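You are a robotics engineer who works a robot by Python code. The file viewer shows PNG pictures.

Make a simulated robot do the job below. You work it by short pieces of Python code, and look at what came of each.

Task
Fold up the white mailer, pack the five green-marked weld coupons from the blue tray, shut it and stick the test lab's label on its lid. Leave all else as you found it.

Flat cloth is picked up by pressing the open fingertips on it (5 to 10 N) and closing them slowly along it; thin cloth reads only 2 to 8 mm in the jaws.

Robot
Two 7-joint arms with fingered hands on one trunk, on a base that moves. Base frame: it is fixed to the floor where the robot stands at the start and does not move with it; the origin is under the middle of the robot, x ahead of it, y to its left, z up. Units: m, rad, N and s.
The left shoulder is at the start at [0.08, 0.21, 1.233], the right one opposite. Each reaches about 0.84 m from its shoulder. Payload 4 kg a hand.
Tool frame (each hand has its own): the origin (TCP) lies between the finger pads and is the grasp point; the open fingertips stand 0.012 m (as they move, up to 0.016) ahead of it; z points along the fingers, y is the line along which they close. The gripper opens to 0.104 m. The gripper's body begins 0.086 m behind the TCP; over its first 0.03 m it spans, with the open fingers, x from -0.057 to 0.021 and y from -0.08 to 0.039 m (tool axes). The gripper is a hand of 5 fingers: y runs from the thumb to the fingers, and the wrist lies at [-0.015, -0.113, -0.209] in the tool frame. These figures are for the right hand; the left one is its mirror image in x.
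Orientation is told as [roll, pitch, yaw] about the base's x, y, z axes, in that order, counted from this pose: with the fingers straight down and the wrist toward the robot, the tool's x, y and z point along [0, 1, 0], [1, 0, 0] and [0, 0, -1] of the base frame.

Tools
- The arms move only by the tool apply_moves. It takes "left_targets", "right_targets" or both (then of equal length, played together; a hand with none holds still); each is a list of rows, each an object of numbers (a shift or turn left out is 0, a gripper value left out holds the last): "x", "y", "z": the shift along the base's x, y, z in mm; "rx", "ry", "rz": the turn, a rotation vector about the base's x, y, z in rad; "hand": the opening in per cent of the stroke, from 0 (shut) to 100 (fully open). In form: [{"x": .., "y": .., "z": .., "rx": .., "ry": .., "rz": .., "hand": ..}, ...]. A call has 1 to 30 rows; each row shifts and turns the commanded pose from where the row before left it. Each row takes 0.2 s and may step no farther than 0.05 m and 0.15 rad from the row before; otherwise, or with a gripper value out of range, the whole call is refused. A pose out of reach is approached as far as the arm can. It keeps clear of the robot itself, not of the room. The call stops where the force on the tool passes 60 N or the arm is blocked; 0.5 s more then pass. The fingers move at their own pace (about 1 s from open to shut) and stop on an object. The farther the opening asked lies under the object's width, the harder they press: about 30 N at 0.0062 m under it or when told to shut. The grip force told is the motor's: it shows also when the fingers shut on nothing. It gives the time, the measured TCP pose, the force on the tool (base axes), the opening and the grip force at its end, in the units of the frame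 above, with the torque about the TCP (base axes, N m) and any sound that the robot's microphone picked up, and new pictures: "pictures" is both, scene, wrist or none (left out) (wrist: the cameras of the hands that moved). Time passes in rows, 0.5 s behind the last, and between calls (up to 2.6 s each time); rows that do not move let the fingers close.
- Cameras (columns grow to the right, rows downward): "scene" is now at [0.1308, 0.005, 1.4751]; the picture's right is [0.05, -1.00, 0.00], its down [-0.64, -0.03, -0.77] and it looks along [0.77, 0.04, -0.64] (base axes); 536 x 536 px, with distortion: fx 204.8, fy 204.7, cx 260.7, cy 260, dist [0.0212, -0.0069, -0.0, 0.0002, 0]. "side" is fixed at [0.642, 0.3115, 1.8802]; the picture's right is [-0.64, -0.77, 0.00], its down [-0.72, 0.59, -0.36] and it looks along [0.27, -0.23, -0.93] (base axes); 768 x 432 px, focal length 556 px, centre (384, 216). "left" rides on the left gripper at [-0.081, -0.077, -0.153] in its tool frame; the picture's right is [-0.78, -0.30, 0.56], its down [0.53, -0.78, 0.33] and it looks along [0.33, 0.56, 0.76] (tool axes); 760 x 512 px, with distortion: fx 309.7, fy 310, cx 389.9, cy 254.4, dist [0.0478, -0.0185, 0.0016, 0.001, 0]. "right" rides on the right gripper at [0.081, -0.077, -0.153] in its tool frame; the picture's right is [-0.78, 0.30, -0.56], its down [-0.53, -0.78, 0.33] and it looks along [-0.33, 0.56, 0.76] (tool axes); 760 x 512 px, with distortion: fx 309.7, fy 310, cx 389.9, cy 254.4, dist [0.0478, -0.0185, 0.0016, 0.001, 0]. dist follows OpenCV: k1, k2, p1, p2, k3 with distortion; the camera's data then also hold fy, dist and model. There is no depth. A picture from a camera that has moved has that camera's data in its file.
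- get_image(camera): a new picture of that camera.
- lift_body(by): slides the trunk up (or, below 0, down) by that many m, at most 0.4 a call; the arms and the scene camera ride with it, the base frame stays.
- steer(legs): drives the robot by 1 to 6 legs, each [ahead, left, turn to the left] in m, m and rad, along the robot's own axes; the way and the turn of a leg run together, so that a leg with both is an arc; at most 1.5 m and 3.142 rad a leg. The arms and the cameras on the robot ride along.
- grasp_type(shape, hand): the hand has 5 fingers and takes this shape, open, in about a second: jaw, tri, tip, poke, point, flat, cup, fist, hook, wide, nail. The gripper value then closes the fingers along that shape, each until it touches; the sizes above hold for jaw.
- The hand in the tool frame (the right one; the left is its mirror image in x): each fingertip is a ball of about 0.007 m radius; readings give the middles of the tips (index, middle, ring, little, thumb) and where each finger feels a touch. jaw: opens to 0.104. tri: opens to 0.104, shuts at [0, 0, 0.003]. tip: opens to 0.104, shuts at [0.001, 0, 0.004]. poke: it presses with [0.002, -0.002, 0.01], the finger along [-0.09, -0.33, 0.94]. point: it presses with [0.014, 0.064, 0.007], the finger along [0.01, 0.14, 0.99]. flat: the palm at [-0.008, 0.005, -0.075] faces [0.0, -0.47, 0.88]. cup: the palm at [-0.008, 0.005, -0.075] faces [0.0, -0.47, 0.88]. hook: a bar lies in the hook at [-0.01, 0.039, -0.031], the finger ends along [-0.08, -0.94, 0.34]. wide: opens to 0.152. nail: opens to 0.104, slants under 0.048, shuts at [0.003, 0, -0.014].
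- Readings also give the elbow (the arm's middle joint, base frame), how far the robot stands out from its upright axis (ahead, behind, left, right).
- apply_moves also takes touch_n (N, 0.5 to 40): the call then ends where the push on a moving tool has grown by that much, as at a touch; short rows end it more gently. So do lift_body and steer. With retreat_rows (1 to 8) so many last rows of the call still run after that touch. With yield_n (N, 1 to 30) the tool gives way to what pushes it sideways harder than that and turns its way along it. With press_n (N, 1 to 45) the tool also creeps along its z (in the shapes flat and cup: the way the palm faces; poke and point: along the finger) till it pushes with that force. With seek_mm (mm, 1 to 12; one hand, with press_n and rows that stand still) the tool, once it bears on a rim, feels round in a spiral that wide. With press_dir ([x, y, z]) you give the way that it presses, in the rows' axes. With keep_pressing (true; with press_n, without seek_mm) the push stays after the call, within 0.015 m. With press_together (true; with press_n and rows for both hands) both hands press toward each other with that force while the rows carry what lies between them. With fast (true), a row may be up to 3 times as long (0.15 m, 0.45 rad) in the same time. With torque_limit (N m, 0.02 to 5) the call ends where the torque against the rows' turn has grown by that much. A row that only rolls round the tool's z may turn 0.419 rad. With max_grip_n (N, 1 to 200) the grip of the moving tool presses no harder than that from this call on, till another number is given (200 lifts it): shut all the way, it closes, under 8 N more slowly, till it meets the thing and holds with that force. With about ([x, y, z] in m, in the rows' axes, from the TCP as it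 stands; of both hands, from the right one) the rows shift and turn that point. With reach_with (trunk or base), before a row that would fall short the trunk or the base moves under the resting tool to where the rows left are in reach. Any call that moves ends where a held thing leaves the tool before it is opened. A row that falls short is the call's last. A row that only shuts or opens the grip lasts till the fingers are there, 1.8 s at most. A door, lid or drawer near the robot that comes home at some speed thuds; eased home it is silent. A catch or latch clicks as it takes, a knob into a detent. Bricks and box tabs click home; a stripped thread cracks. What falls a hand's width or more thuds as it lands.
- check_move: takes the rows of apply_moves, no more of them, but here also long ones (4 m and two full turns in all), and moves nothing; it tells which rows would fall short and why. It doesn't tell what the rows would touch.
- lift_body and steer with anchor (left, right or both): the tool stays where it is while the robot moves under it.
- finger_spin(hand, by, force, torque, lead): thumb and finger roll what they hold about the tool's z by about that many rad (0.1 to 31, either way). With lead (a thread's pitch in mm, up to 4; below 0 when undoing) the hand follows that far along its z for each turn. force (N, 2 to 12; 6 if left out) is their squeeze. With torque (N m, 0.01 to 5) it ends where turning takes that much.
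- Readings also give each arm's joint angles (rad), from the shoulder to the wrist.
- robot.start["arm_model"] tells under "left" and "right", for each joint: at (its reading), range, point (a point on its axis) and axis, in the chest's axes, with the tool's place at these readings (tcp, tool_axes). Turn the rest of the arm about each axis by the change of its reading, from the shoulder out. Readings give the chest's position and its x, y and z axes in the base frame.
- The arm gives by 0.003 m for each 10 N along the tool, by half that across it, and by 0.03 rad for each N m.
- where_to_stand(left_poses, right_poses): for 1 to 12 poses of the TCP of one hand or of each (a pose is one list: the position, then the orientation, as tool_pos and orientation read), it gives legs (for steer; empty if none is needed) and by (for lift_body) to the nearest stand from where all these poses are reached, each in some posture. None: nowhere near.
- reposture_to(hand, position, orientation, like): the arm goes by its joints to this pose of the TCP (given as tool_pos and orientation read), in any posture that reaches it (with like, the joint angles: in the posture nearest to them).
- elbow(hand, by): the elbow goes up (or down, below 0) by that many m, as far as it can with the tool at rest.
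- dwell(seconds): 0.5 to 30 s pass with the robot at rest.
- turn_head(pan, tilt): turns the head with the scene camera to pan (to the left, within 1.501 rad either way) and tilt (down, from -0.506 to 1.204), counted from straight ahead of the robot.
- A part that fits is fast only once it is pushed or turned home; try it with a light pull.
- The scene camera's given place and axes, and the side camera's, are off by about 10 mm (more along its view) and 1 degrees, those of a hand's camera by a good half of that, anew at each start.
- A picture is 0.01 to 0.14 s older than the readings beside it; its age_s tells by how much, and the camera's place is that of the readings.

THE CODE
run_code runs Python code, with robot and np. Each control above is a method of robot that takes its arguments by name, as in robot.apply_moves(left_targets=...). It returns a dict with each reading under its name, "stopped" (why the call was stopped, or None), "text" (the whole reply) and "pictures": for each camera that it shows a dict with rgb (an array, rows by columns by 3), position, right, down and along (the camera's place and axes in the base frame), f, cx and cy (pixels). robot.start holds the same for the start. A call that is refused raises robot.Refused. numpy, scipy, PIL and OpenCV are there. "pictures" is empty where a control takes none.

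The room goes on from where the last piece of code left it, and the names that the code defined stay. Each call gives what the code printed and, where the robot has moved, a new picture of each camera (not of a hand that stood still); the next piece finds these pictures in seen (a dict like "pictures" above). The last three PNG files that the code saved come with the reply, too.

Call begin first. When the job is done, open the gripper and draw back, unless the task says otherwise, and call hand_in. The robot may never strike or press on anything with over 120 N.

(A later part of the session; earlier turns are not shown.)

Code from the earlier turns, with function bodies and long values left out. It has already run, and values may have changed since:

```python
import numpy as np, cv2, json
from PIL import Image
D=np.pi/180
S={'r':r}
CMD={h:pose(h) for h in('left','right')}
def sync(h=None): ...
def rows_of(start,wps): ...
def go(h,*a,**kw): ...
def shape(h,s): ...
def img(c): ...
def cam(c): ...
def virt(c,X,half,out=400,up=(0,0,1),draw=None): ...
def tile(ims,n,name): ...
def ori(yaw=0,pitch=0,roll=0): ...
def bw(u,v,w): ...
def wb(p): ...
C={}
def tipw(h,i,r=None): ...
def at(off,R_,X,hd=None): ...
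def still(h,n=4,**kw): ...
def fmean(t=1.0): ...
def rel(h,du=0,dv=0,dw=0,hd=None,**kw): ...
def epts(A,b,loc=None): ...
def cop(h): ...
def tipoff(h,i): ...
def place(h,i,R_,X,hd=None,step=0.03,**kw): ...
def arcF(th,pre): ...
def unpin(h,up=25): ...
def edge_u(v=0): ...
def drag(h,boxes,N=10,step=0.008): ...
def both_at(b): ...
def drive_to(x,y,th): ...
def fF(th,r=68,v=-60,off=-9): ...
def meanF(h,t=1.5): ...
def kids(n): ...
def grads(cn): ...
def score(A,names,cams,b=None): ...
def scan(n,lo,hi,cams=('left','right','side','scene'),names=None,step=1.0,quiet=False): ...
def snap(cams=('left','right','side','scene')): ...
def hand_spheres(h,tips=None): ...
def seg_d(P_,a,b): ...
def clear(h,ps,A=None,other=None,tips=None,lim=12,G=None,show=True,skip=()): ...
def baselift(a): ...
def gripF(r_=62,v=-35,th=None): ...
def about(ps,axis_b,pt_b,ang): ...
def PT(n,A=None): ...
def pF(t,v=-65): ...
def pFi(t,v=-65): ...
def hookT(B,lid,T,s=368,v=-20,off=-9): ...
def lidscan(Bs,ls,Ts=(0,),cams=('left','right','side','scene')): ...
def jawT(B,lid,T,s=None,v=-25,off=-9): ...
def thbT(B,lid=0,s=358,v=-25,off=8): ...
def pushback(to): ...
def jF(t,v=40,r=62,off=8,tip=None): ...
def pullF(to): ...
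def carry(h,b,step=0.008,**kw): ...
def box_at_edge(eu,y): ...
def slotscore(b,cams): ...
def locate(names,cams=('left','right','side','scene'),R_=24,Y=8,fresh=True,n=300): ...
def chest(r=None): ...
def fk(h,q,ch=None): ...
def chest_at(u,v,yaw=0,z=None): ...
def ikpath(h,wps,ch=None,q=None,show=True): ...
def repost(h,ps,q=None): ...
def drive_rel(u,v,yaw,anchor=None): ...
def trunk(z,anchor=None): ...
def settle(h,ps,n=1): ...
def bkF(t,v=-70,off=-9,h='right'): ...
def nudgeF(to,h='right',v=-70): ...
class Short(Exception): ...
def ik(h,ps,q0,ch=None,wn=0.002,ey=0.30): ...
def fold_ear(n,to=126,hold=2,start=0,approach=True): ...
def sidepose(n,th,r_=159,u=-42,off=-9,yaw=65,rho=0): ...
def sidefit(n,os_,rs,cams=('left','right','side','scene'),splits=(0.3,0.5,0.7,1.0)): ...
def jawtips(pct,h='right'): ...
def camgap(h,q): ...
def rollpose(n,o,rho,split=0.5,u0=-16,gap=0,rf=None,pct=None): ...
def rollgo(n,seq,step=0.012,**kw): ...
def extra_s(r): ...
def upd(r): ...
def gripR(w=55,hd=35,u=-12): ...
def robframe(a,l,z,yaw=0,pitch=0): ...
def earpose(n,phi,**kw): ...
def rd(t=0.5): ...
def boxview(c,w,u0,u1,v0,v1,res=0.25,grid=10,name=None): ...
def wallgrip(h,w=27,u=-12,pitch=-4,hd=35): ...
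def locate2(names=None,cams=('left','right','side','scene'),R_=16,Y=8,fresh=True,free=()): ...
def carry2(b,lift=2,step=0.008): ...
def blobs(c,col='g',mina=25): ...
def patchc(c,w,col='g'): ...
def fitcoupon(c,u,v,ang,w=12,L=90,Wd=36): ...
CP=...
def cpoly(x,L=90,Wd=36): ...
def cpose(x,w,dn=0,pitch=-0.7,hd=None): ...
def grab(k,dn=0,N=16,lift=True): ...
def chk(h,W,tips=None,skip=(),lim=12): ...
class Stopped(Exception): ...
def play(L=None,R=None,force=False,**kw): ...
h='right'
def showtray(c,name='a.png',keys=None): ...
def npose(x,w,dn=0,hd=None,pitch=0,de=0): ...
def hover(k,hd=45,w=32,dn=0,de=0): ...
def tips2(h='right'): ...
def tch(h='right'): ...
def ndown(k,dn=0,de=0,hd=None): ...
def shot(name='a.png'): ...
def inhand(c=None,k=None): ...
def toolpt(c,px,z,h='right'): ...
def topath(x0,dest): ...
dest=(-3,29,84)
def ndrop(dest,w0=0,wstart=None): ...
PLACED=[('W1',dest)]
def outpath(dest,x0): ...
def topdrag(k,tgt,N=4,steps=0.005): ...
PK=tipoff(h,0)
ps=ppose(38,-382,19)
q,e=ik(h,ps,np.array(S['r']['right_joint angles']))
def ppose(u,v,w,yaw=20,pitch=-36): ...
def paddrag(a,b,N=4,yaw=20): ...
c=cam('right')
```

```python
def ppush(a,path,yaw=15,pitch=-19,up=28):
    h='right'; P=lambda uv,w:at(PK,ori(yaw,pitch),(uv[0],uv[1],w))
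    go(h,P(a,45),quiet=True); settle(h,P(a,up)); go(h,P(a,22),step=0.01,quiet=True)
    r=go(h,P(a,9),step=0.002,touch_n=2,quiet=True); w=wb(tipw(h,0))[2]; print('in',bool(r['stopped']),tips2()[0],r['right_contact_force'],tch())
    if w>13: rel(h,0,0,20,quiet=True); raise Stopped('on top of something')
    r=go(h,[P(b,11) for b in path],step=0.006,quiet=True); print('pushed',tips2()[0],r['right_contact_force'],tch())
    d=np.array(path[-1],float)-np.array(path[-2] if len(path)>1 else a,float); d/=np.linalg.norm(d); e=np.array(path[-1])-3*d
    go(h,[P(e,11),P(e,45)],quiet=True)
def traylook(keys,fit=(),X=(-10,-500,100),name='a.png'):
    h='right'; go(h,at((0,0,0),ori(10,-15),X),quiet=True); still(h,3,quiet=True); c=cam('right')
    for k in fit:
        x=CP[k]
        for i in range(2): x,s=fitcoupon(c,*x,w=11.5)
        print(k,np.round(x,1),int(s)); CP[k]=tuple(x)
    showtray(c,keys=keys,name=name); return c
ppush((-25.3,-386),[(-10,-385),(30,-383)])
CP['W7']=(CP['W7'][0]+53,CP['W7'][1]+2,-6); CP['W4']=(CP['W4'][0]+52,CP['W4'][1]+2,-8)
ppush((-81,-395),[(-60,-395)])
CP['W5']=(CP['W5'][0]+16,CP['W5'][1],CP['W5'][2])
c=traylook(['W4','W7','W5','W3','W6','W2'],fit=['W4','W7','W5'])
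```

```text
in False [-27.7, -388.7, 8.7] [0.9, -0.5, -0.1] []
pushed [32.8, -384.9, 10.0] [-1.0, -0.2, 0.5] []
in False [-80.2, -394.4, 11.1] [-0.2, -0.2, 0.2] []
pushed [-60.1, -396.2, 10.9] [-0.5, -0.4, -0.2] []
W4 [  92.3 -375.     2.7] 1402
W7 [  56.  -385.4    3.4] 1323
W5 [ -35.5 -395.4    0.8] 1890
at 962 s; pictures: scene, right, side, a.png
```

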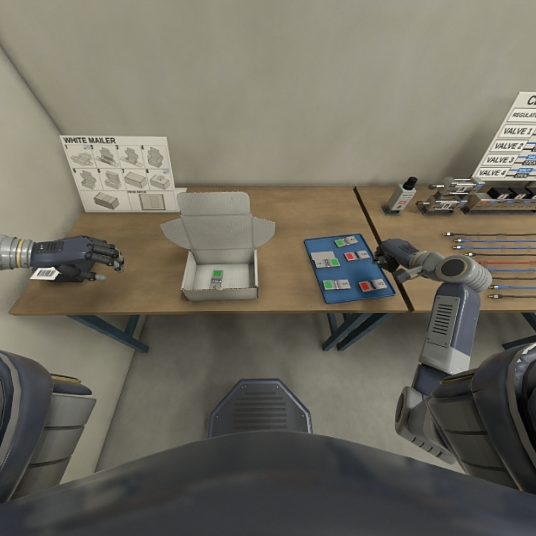

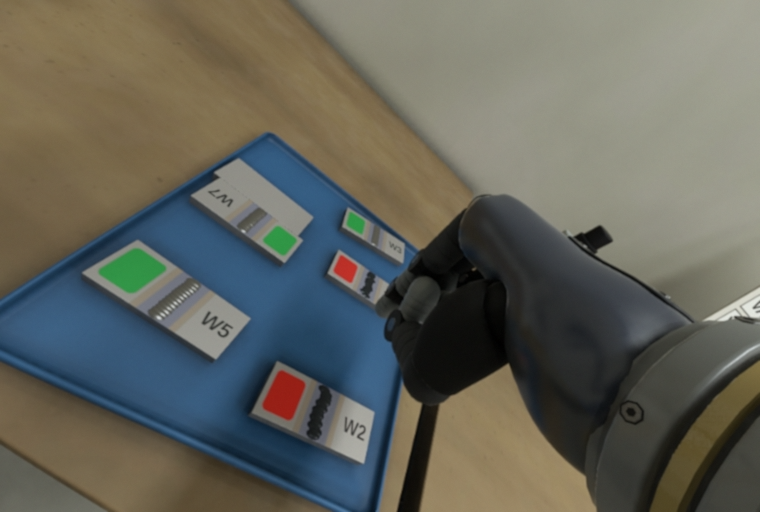

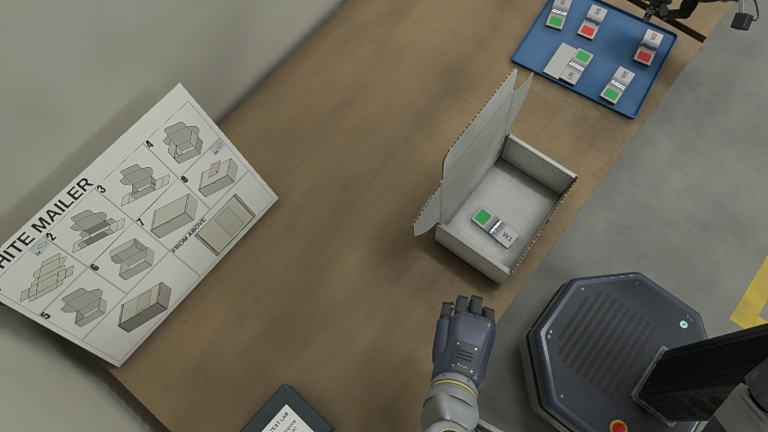

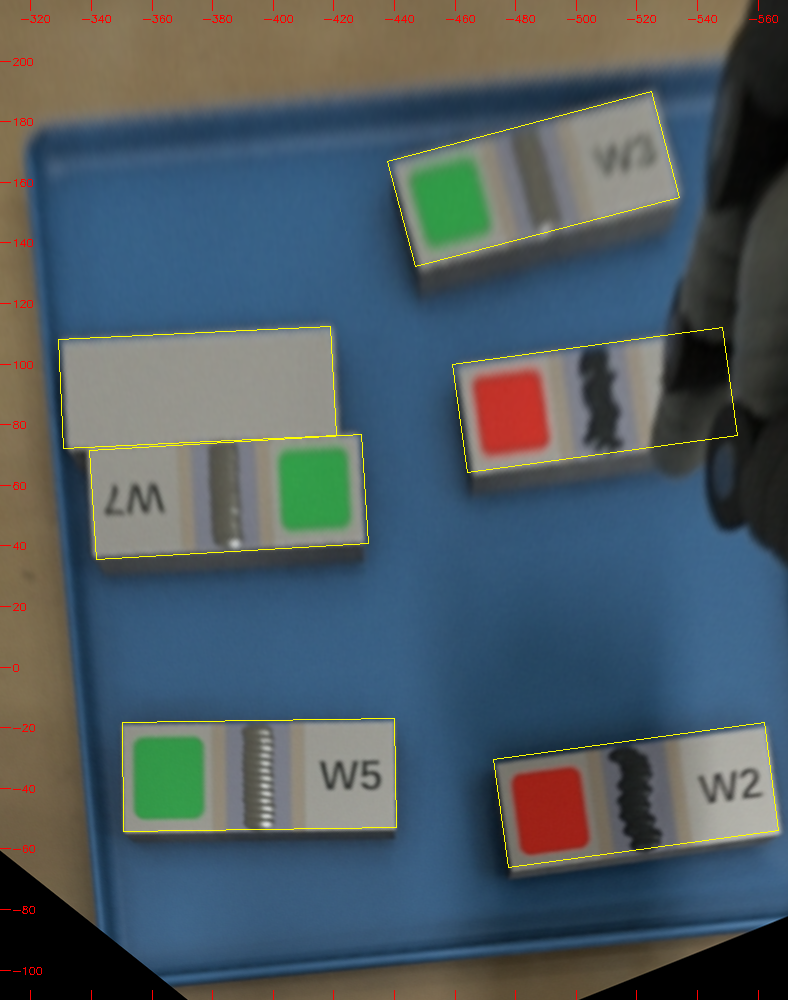

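```python
def npose(x,w,dn=0,hd=None,pitch=0,de=0):
    a=x[2]*D; return at((-0.8,-0.6,-14),ori(x[2],pitch),(x[0]+dn*np.cos(a)-de*np.sin(a),x[1]+dn*np.sin(a)+de*np.cos(a),w),hd)
def nshut(N=14):
    h='right'
    r=go(h,[CMD[h][:2]+(0,)]*3,press_n=3,max_grip_n=5,quiet=True); f=fmean(0.5); print('shut',tips2(),f[h],S['r']['right_width'],S['r']['right_grasp_force'],tch())
    still(h,2,max_grip_n=N,quiet=True); print('firm',S['r']['right_width'],S['r']['right_grasp_force'],tch())
    sync(h); r=rel(h,0,0,14,step=0.006,quiet=True); f=fmean(0.5); print('lift',tips2(),f[h],S['r']['right_width'],S['r']['right_grasp_force'],tch()); shot()
shape(h,'nail'); sync(h); rel(h,0,0,0,hd=44,quiet=True)
x=hover('W5',hd=44); CP['W5']=tuple(x)
ndown('W5'); nshut()
```

```text
W5 [ -35.5 -395.4    0.8] -> [ -35.7 -394.6    0.8] 1276 [1.197, 0.099, -0.969, 1.798, 0.246, -1.223, -0.257] [ 0.4  0.4 -0.7]
touch True [[-5.1, -392.2, 8.4], [-65.6, -394.2, 9.8]] [0.8, -0.1, 0.9] [None, None, None, None, [-2.9, -25.9, -6.6]]
press [[-5.2, -391.9, 8.3], [-65.8, -393.9, 9.7]] [-0.8, 0.2, 2.9] [[4.7, 26.4, -6.0], None, None, None, [-1.5, -25.1, -5.9]] 0.0461
shut [[-14.1, -392.6, 8.1], [-61.3, -392.9, 9.2]] [-0.46 -0.61  1.8 ] 0.0321 5.1 [[2.2, 18.4, -11.6], None, None, None, [1.0, -19.0, -13.1]]
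firm 0.0309 14.3 [[0.0, 17.0, -10.0], None, None, None, [-0.2, -19.0, -10.6]]
lift [[-13.3, -392.6, 20.6], [-60.7, -392.4, 21.0]] [ 0.58  0.27 -2.3 ] 0.0301 13.2 [[0.4, 16.3, -10.3], None, None, None, [-0.2, -19.6, -11.1]]
at 976 s; pictures: scene, right, side, a.png
```

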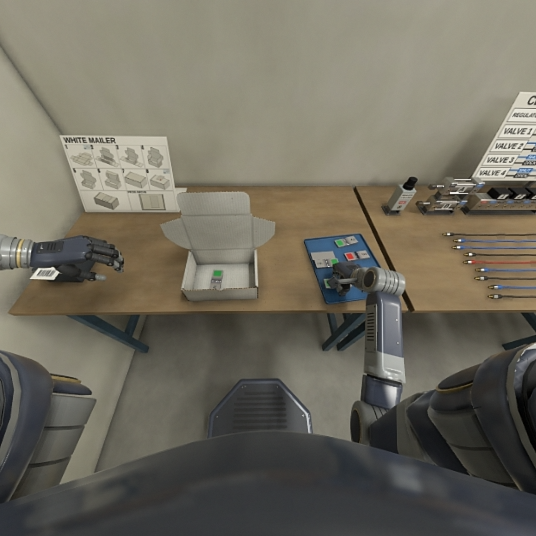

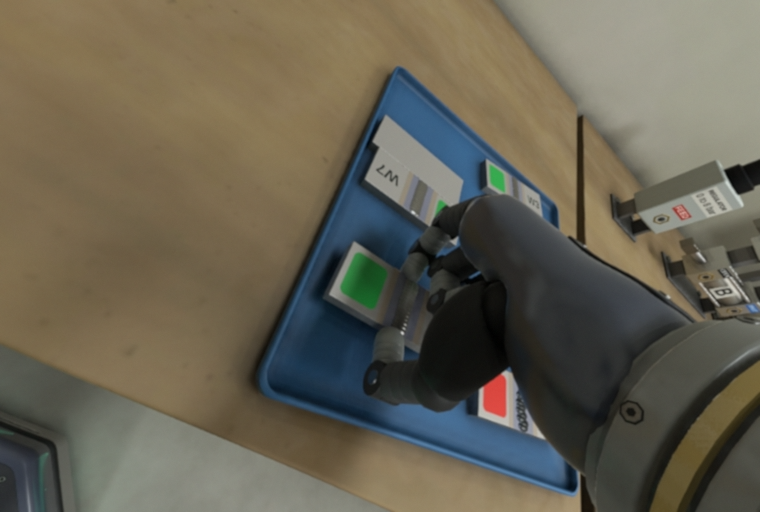

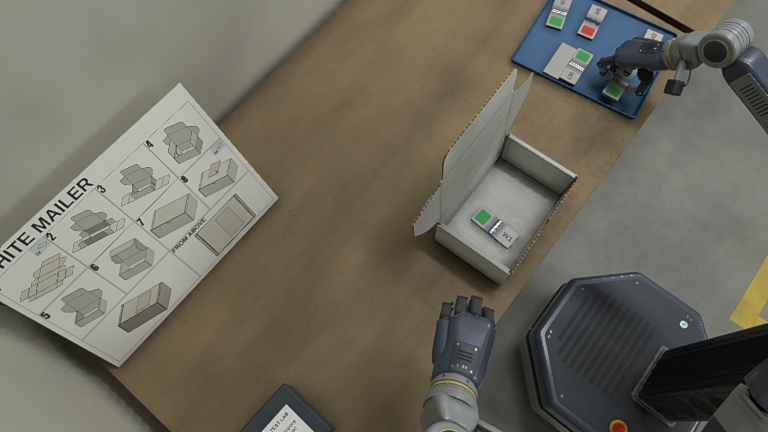

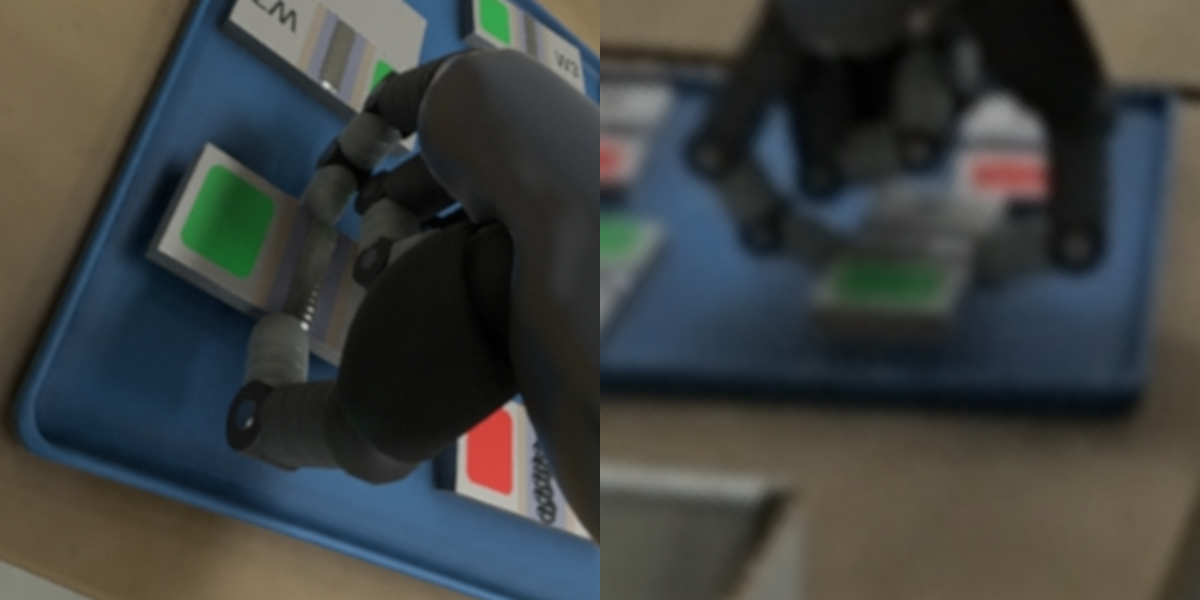

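```python
def ndrop(dest,w0=0):
    h='right'
    r=go(h,npose(dest,w0+5),step=0.003,touch_n=3.5,quiet=True); print('down',bool(r['stopped']),tips2(),r['right_contact_force'],tch())
    r=go(h,[CMD[h][:2]]*4,press_n=3.5,quiet=True); print('press',tips2(),r['right_contact_force'])
    wt=np.mean([t[2] for t in tips2()])
    if wt>w0+16: shot(); raise Stopped('too high')
    sync(h); r=rel(h,0,0,0.5,hd=40,quiet=True); still(h,3,quiet=True); print('open',S['r']['right_width'],tch(),S['r']['right_contact_force'])
    sync(h); go(h,npose(dest,w0+35),step=0.008,quiet=True); go(h,npose((dest[0]-5,dest[1],dest[2]),115),quiet=True)
def tobox(k,dest,w0):
    h='right'; x0=CP[k]
    W=[npose(x0,40),npose((x0[0]*0.3-10,-310,max(x0[2],30)),50),npose((-15,-250,55),75),npose((-15,-215,65),118),npose((-15,-120,75),118),npose((dest[0]-3,dest[1],dest[2]),112)]
    r=go(h,W[:3],step=0.02,astep=0.06,quiet=True); print(r['right_width'],r['right_grasp_force'],tch())
    r=go(h,W[3:],step=0.02,astep=0.06,quiet=True); print(r['right_width'],r['right_grasp_force'],tch())
    go(h,npose(dest,w0+30),step=0.015,quiet=True); print(tch()); C['held']=cam('right')
    ndrop(dest,w0); PLACED.append((k,dest))
    go(h,[npose((-15,-120,75),120),npose((-15,-200,65),120)],quiet=True)
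    snap(); tile([np.array(Image.fromarray(C['held']['rgb']).crop((250,170,550,470)).resize((520,520),Image.LANCZOS))]+[virt(C[c],bw(0,0,10),0.14,520)['rgb'] for c in('right','side','scene')],2,'a.png')
dest=(-3,-32,84); tobox('W5',dest,1)
```

```text
0.03 13.4 [[-0.4, 17.8, -11.3], None, None, None, [-0.6, -18.4, -11.1]]
0.03 13.9 [[-0.4, 16.9, -11.1], None, None, None, [-0.1, -19.1, -10.6]]
[[-0.7, 17.2, -9.9], None, None, None, [-1.2, -20.0, -11.1]]
down True [[-2.9, -9.4, 9.3], [-7.3, -55.5, 8.9]] [-0.1, -0.1, -2.3] [[-0.5, 16.4, -9.8], None, None, None, [-1.5, -19.5, -11.3]]
press [[-1.9, -8.1, 7.2], [-6.0, -54.2, 8.0]] [-0.1, -0.2, 1.8]
open 0.042 [[4.9, 25.0, -6.8], None, None, None, None] [1.1, -1.3, 1.4]
at 994 s; pictures: scene, right, side, a.png
```

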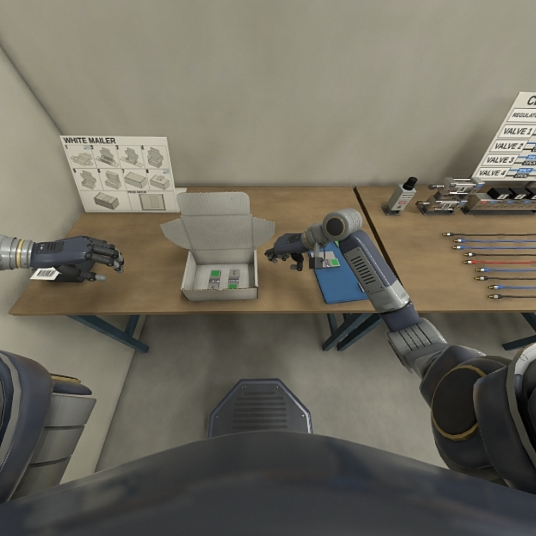

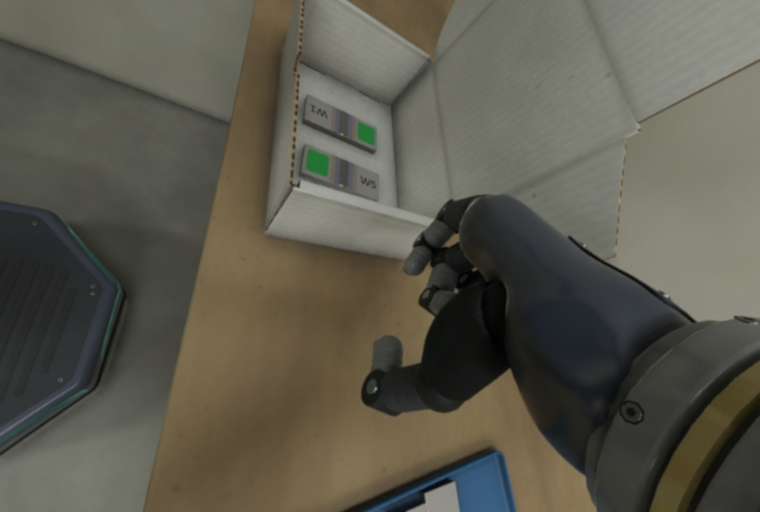

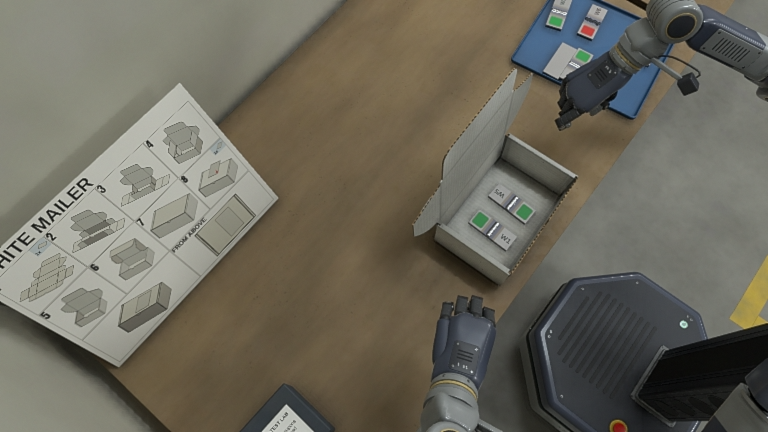

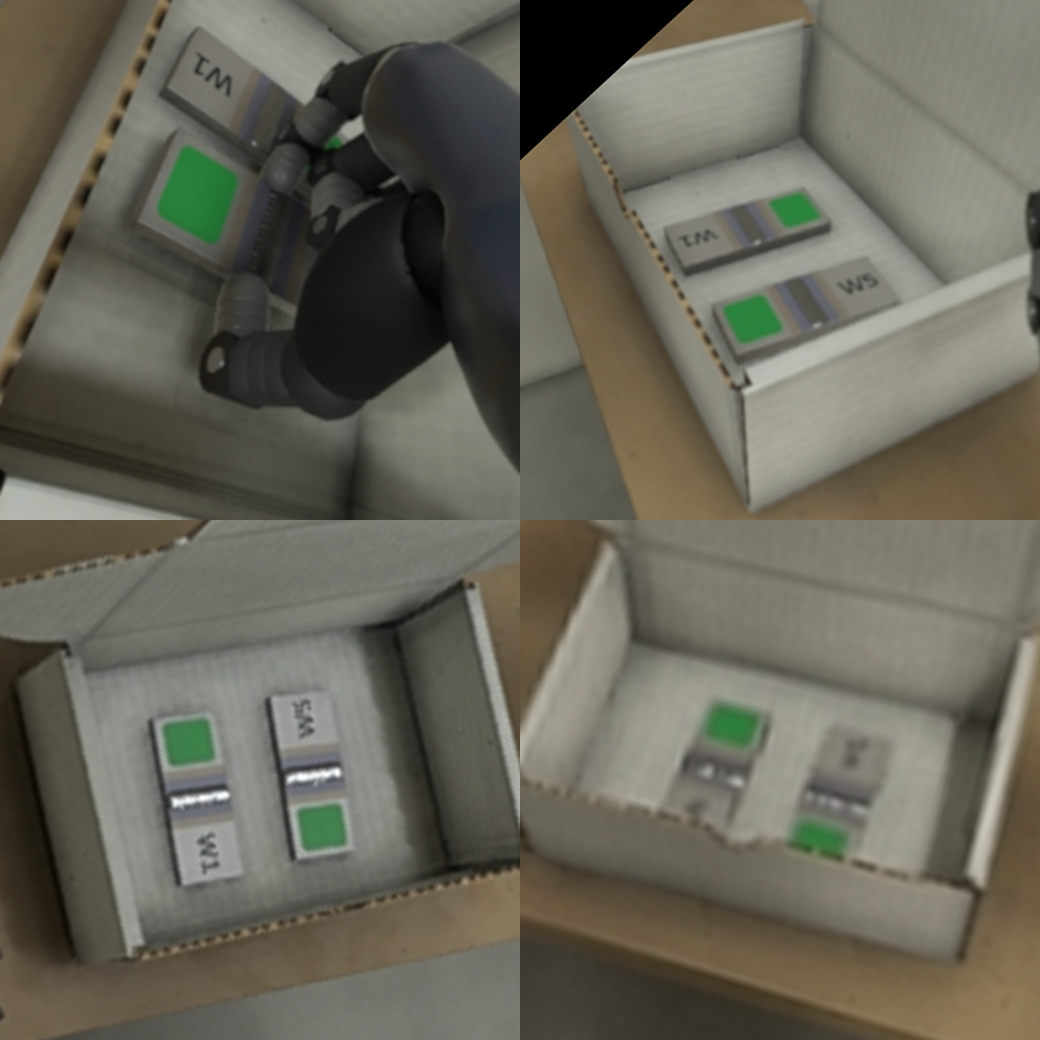

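```python
go(h,[npose((0,-330,25),110)],quiet=True)
shape(h,'poke'); sync(h); still(h,2,quiet=True); PK=tipoff(h,0)
ppush((89,-429),[(66,-428),(56,-418),(44,-404),(30,-392)],yaw=5)
c=traylook(['W4','W7','W3','W6','W2'])
```

```text
in False [89.3, -426.5, 7.4] [0.4, 0.3, -1.3] []
pushed [31.3, -391.0, 9.8] [1.3, -1.0, 0.5] [[7.7, -2.6, 2.7], None, None, None, None]
at 1010 s; pictures: scene, right, side, a.png
```

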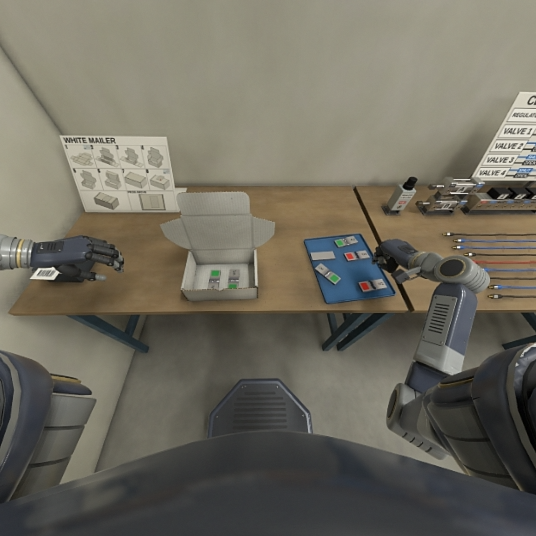

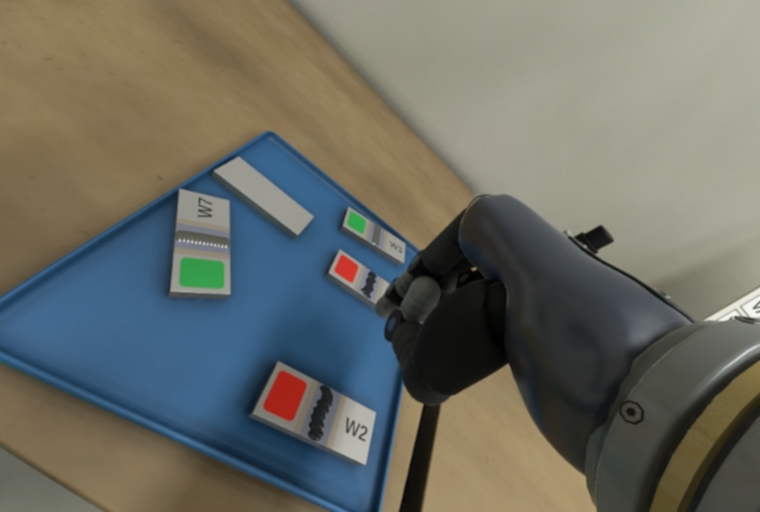

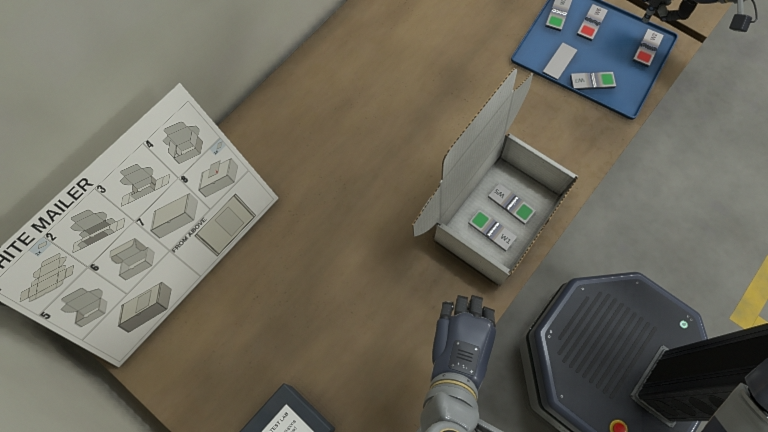

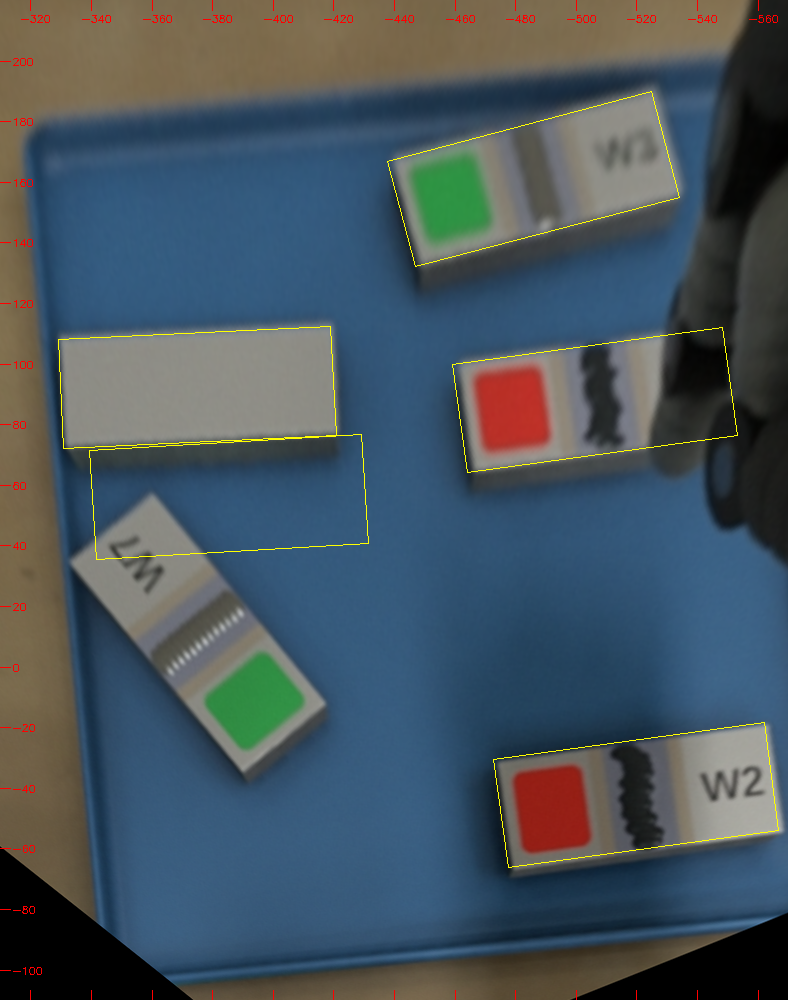

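```python
for k,x0 in (('W7',(11,-375,-50)),('W3',CP['W3']),('W4',CP['W4'])):
    x=x0
    for i in range(2): x,s=fitcoupon(c,*x,w=11.5)
    print(k,np.round(x,1),int(s)); CP[k]=tuple(x)
ppush((183,-470),[(168,-474)],yaw=10,pitch=-15)
c=traylook(['W4','W7','W3','W6','W2'],fit=['W3'],X=(60,-540,100),name='b.png')
shape(h,'tri'); sync(h); rel(h,0,0,0,hd=48,quiet=True)
def trislide(k,path,hd=48,de=0):
    h='right'; x=CP[k]
    go(h,cpose(x,60,hd=hd),quiet=True); settle(h,cpose(x,30)); go(h,cpose(x,22),step=0.01,quiet=True)
    r=go(h,cpose(x,5),step=0.002,touch_n=2,quiet=True); w=np.mean([t[2] for t in tips2()]); print('touch',tips2(),tch())
    if w>13: rel(h,0,0,20,quiet=True); raise Stopped('on top')
    sync(h); rel(h,0,0,0.7,quiet=True); rel(h,0,0,0,hd=0,max_grip_n=7,quiet=True); still(h,3,quiet=True); print('grip',S['r']['right_width'],S['r']['right_grasp_force'],tch())
    r=go(h,[cpose(p,w+0.7) for p in path],step=0.006,astep=0.05,quiet=True); print('slid',tips2(),r['right_contact_force'],r['right_width'])
    rel(h,0,0,0,hd=hd,quiet=True); still(h,3,quiet=True); rel(h,0,0,50,quiet=True); CP[k]=tuple(path[-1])
trislide('W7',[(5,-392,-40),(-18,-395,3)])
c=traylook(['W4','W7','W3','W6','W2'],fit=['W7'])
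```

```text
W7 [  11. -375.  -50.] 1890
W3 [ 161.9 -487.5   14.9] 1574
W4 [  93.3 -376.2    2.8] 1874
in False [182.6, -470.5, 8.2] [0.3, -0.3, -0.2] []
pushed [166.3, -474.4, 11.8] [1.2, 0.1, -0.6] [[1.6, -7.8, 2.2], None, None, None, None]
W3 [ 148.  -493.1   22.9] 1890
touch [[36.9, -393.9, 9.7], [-12.1, -349.0, 9.8]] [None, None, None, None, [4.3, -37.2, 12.0]]
grip 0.0316 7.1 [[9.0, 17.0, 4.2], [-8.0, 16.5, 3.9], None, None, [-0.5, -19.6, 4.3]]
slid [[3.5, -384.3, 10.7], [-42.9, -394.6, 10.7]] [-0.1, 0.0, -0.5] 0.031
W7 [ -18. -393.    1.] 1890
at 1041 s; pictures: scene, right, side, b.png, a.png
```

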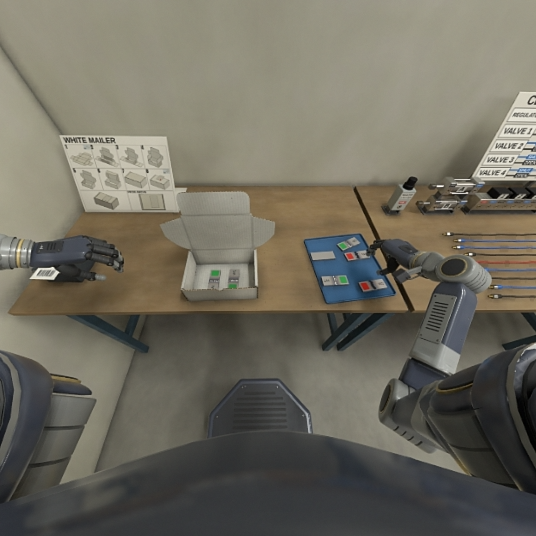

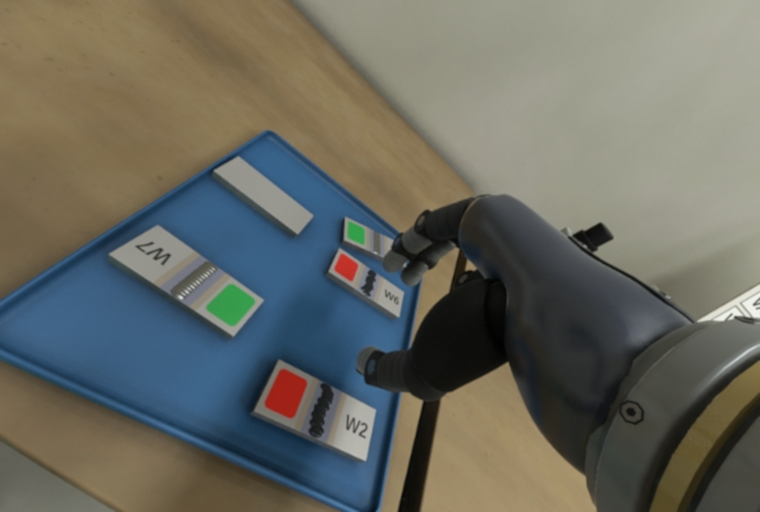

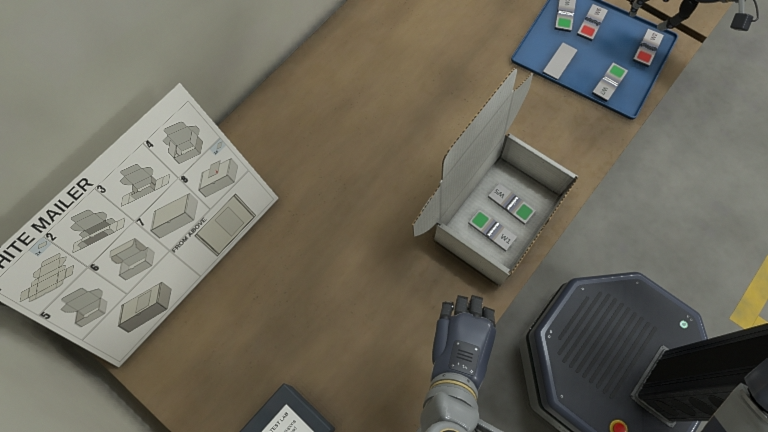

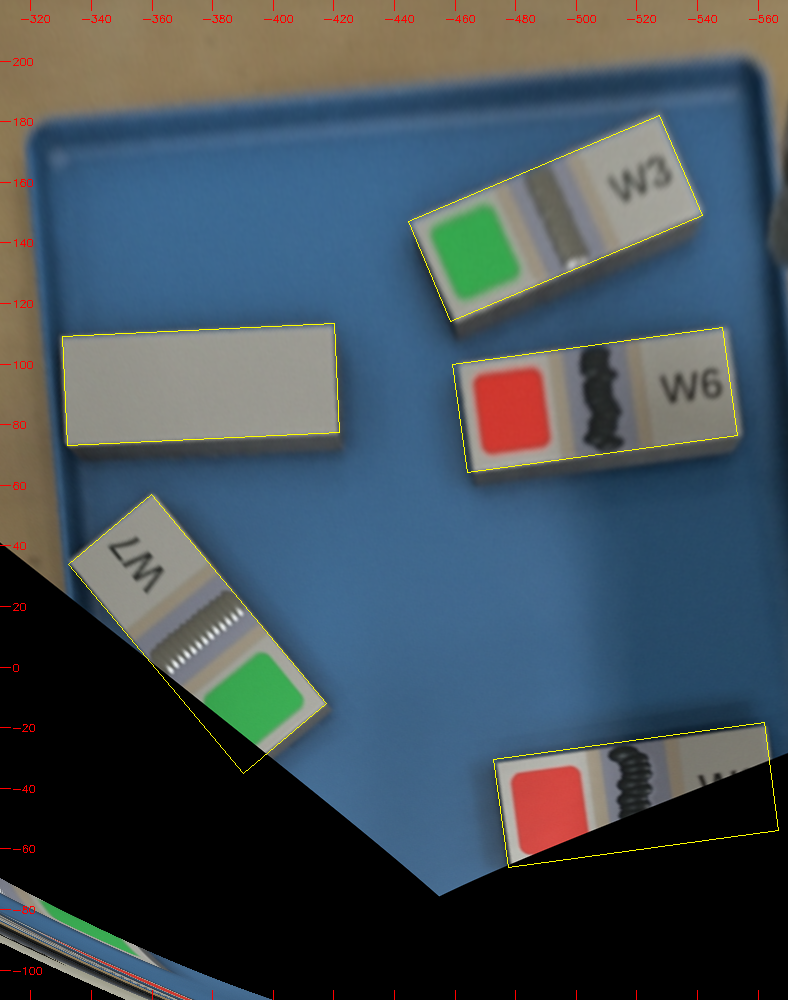

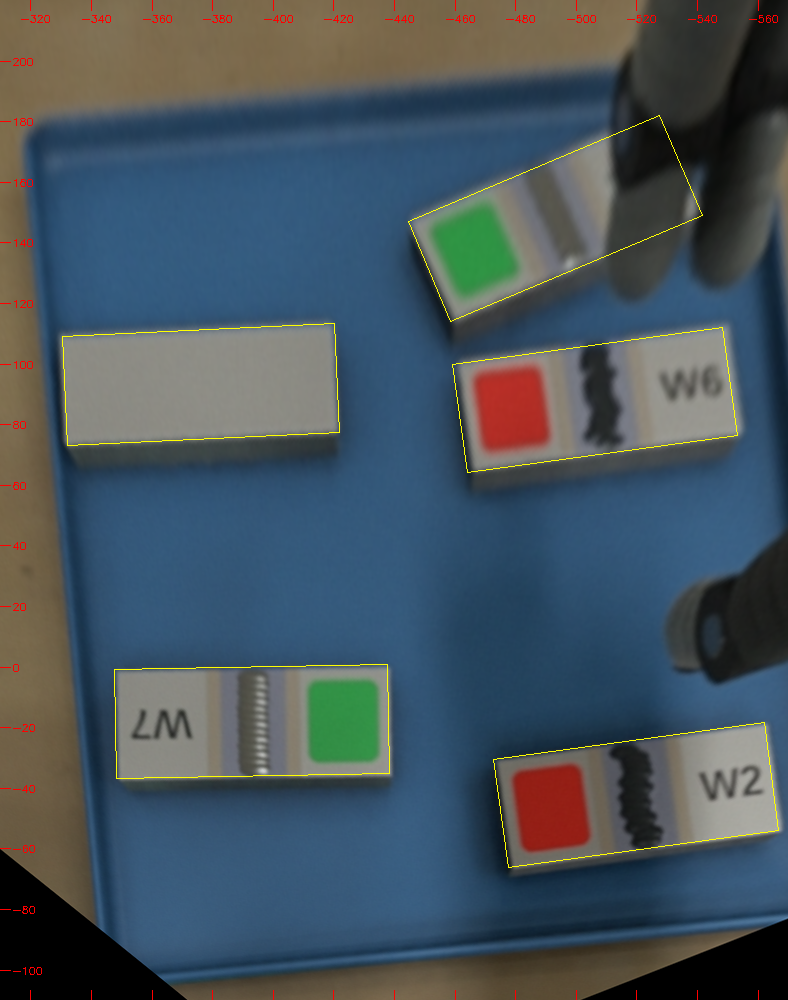

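```python
def inbox(c,w):
    res=0.5; im=boxview(c,w,-80,80,-115,115,res=res,grid=0)
    return [(round(80-yy.mean()*res,1),round(115-xx.mean()*res,1),int(len(xx)*res*res)) for xx,yy in blobs(dict(rgb=im),'g',600)]
print(inbox(C['right'],9),inbox(cam('side'),9))
shape(h,'nail'); sync(h); rel(h,0,0,0,hd=44,quiet=True)
x=hover('W4',hd=44); 
if np.abs(np.array(x)-CP['W4']).max()<2.5: CP['W4']=tuple((np.array(x)+CP['W4'])/2)
ndown('W4'); nshut()
```

```text
[(np.float64(27.6), np.float64(35.1), 610), (np.float64(-31.1), np.float64(-29.5), 625)] [(np.float64(27.7), np.float64(35.1), 528), (np.float64(-31.6), np.float64(-29.9), 480)]
W4 [  93.3 -376.2    2.8] -> [  93.6 -374.3    2.7] 1281 [0.641, 0.545, -0.756, 1.342, 0.347, -1.096, 0.031] [0.6 1.5 1.6]
touch True [[123.9, -371.2, 7.6], [63.6, -374.0, 6.6]] [-0.4, 0.9, -0.1] [None, None, None, None, [-3.6, -24.7, -6.2]]
press [[123.7, -371.6, 7.3], [64.1, -373.6, 8.0]] [0.0, -0.6, 2.5] [[5.6, 25.4, -5.6], None, None, None, [-1.8, -25.3, -6.6]] 0.0445
shut [[115.7, -368.8, 8.3], [69.1, -371.3, 8.4]] [-1.23 -0.83  2.6 ] 0.0317 4.9 [[1.7, 16.6, -12.2], None, None, None, [1.2, -19.7, -11.8]]
firm 0.0305 14.3 [[-0.6, 17.2, -9.8], None, None, None, [-0.4, -18.5, -10.0]]
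lift [[116.8, -370.7, 21.1], [69.7, -372.9, 20.6]] [-0.58 -0.27 -2.9 ] 0.0299 13.9 [[-0.2, 17.1, -10.7], None, None, None, [-0.1, -19.4, -10.8]]
at 1055 s; pictures: scene, right, side, a.png
```

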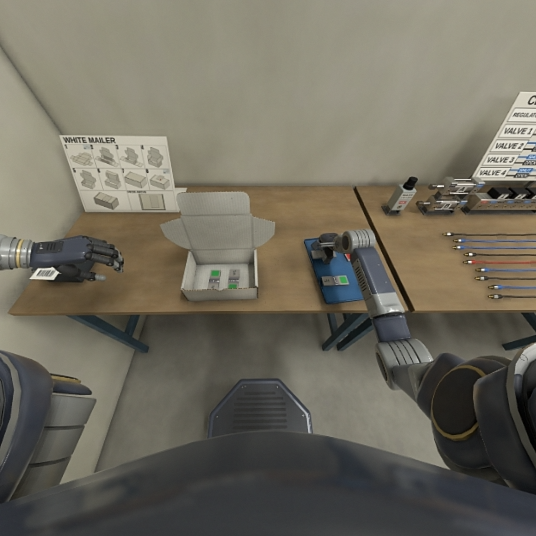

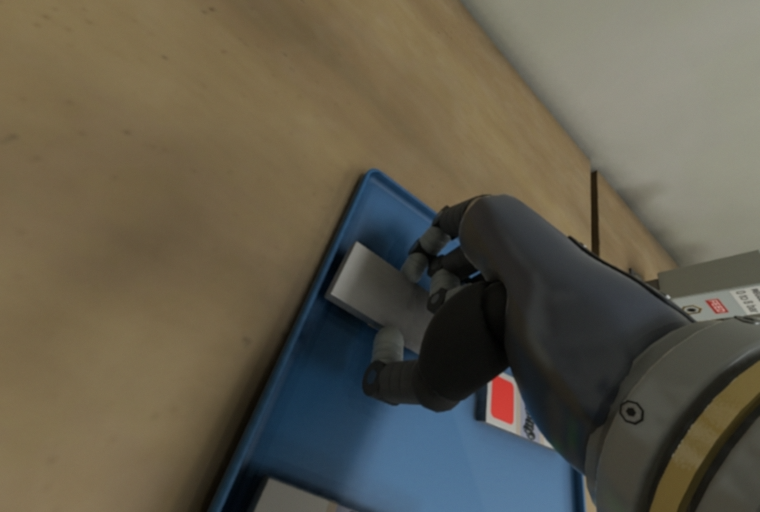

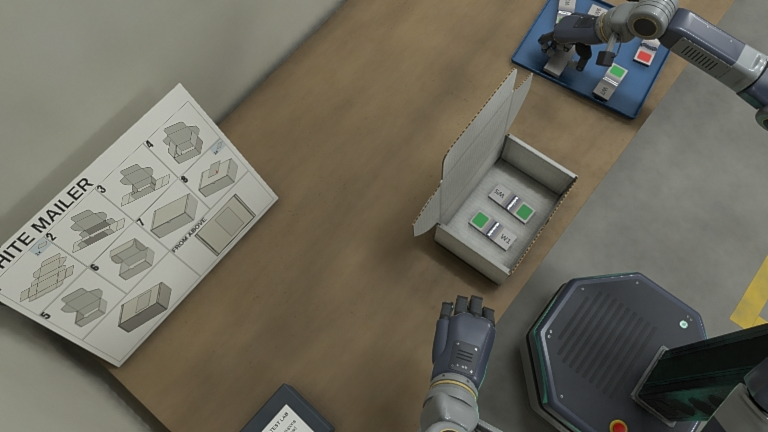

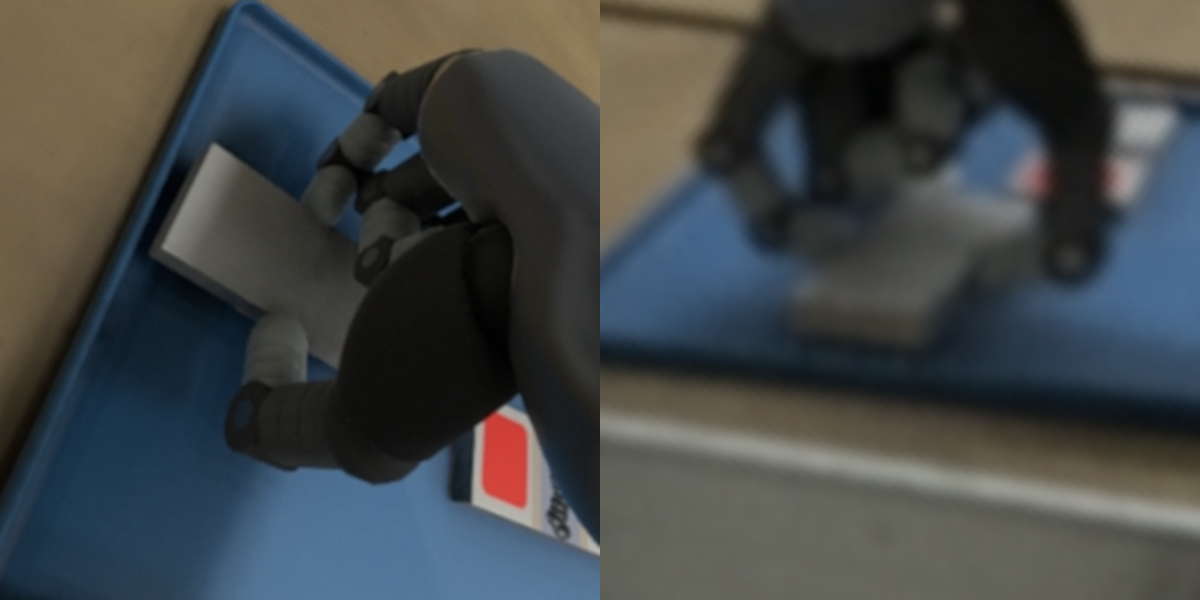

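```python
dest=(-3,-32,84); tobox('W4',dest,9)
import shutil; shutil.copy('a.png','b.png')
go(h,[npose((-15,-320,30),100)],quiet=True)
x=hover('W7',hd=44)
if np.abs(np.array(x)-CP['W7']).max()<2.5: CP['W7']=tuple((np.array(x)+CP['W7'])/2)
else: raise Stopped('fit')
ndown('W7'); nshut()
```

```text
0.0295 13.8 [[-1.0, 16.8, -9.8], None, None, None, [-1.3, -19.0, -11.0]]
0.0294 14.4 [[-0.8, 17.1, -10.0], None, None, None, [-0.5, -19.1, -10.6]]
[[-0.2, 17.4, -9.6], None, None, None, [0.1, -18.8, -10.9]]
down True [[-3.3, -10.1, 17.1], [-7.5, -55.3, 17.8]] [0.7, 0.7, -1.1] [[-1.0, 17.0, -10.5], None, None, None, [0.2, -18.6, -11.2]]
press [[-3.3, -10.2, 17.1], [-7.5, -55.4, 17.7]] [-0.3, 0.2, 1.6]
open 0.0421 [] [0.2, 0.1, 0.0]
W7 [ -18. -393.    1.] -> [ -18.4 -392.4    0.9] 1261 [0.927, 0.148, -0.733, 1.749, 0.243, -1.225, -0.227] [-1.1 -1.   0.6]
touch True [[11.6, -390.9, 9.2], [-49.7, -392.4, 9.4]] [0.8, 0.4, 1.9] [[4.8, 25.7, -5.9], None, None, None, None]
press [[11.2, -390.8, 8.9], [-49.8, -391.5, 9.7]] [-1.0, 0.3, 3.0] [[4.8, 27.2, -6.0], None, None, None, [-1.9, -26.3, -5.1]] 0.0462
shut [[3.1, -390.0, 6.4], [-43.7, -390.3, 7.2]] [-1.53 -0.34  2.6 ] 0.0315 4.9 [[1.8, 16.9, -13.0], None, None, None, [0.9, -19.7, -13.5]]
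firm 0.0307 14.5 [[0.4, 16.5, -10.3], None, None, None, [0.0, -19.3, -10.6]]
lift [[3.1, -390.1, 20.7], [-43.5, -390.7, 21.7]] [-0.14 -0.17 -3.  ] 0.0296 13.9 [[-0.5, 16.6, -11.2], None, None, None, [0.1, -19.4, -11.2]]
at 1087 s; pictures: scene, right, side, b.png, a.png
```

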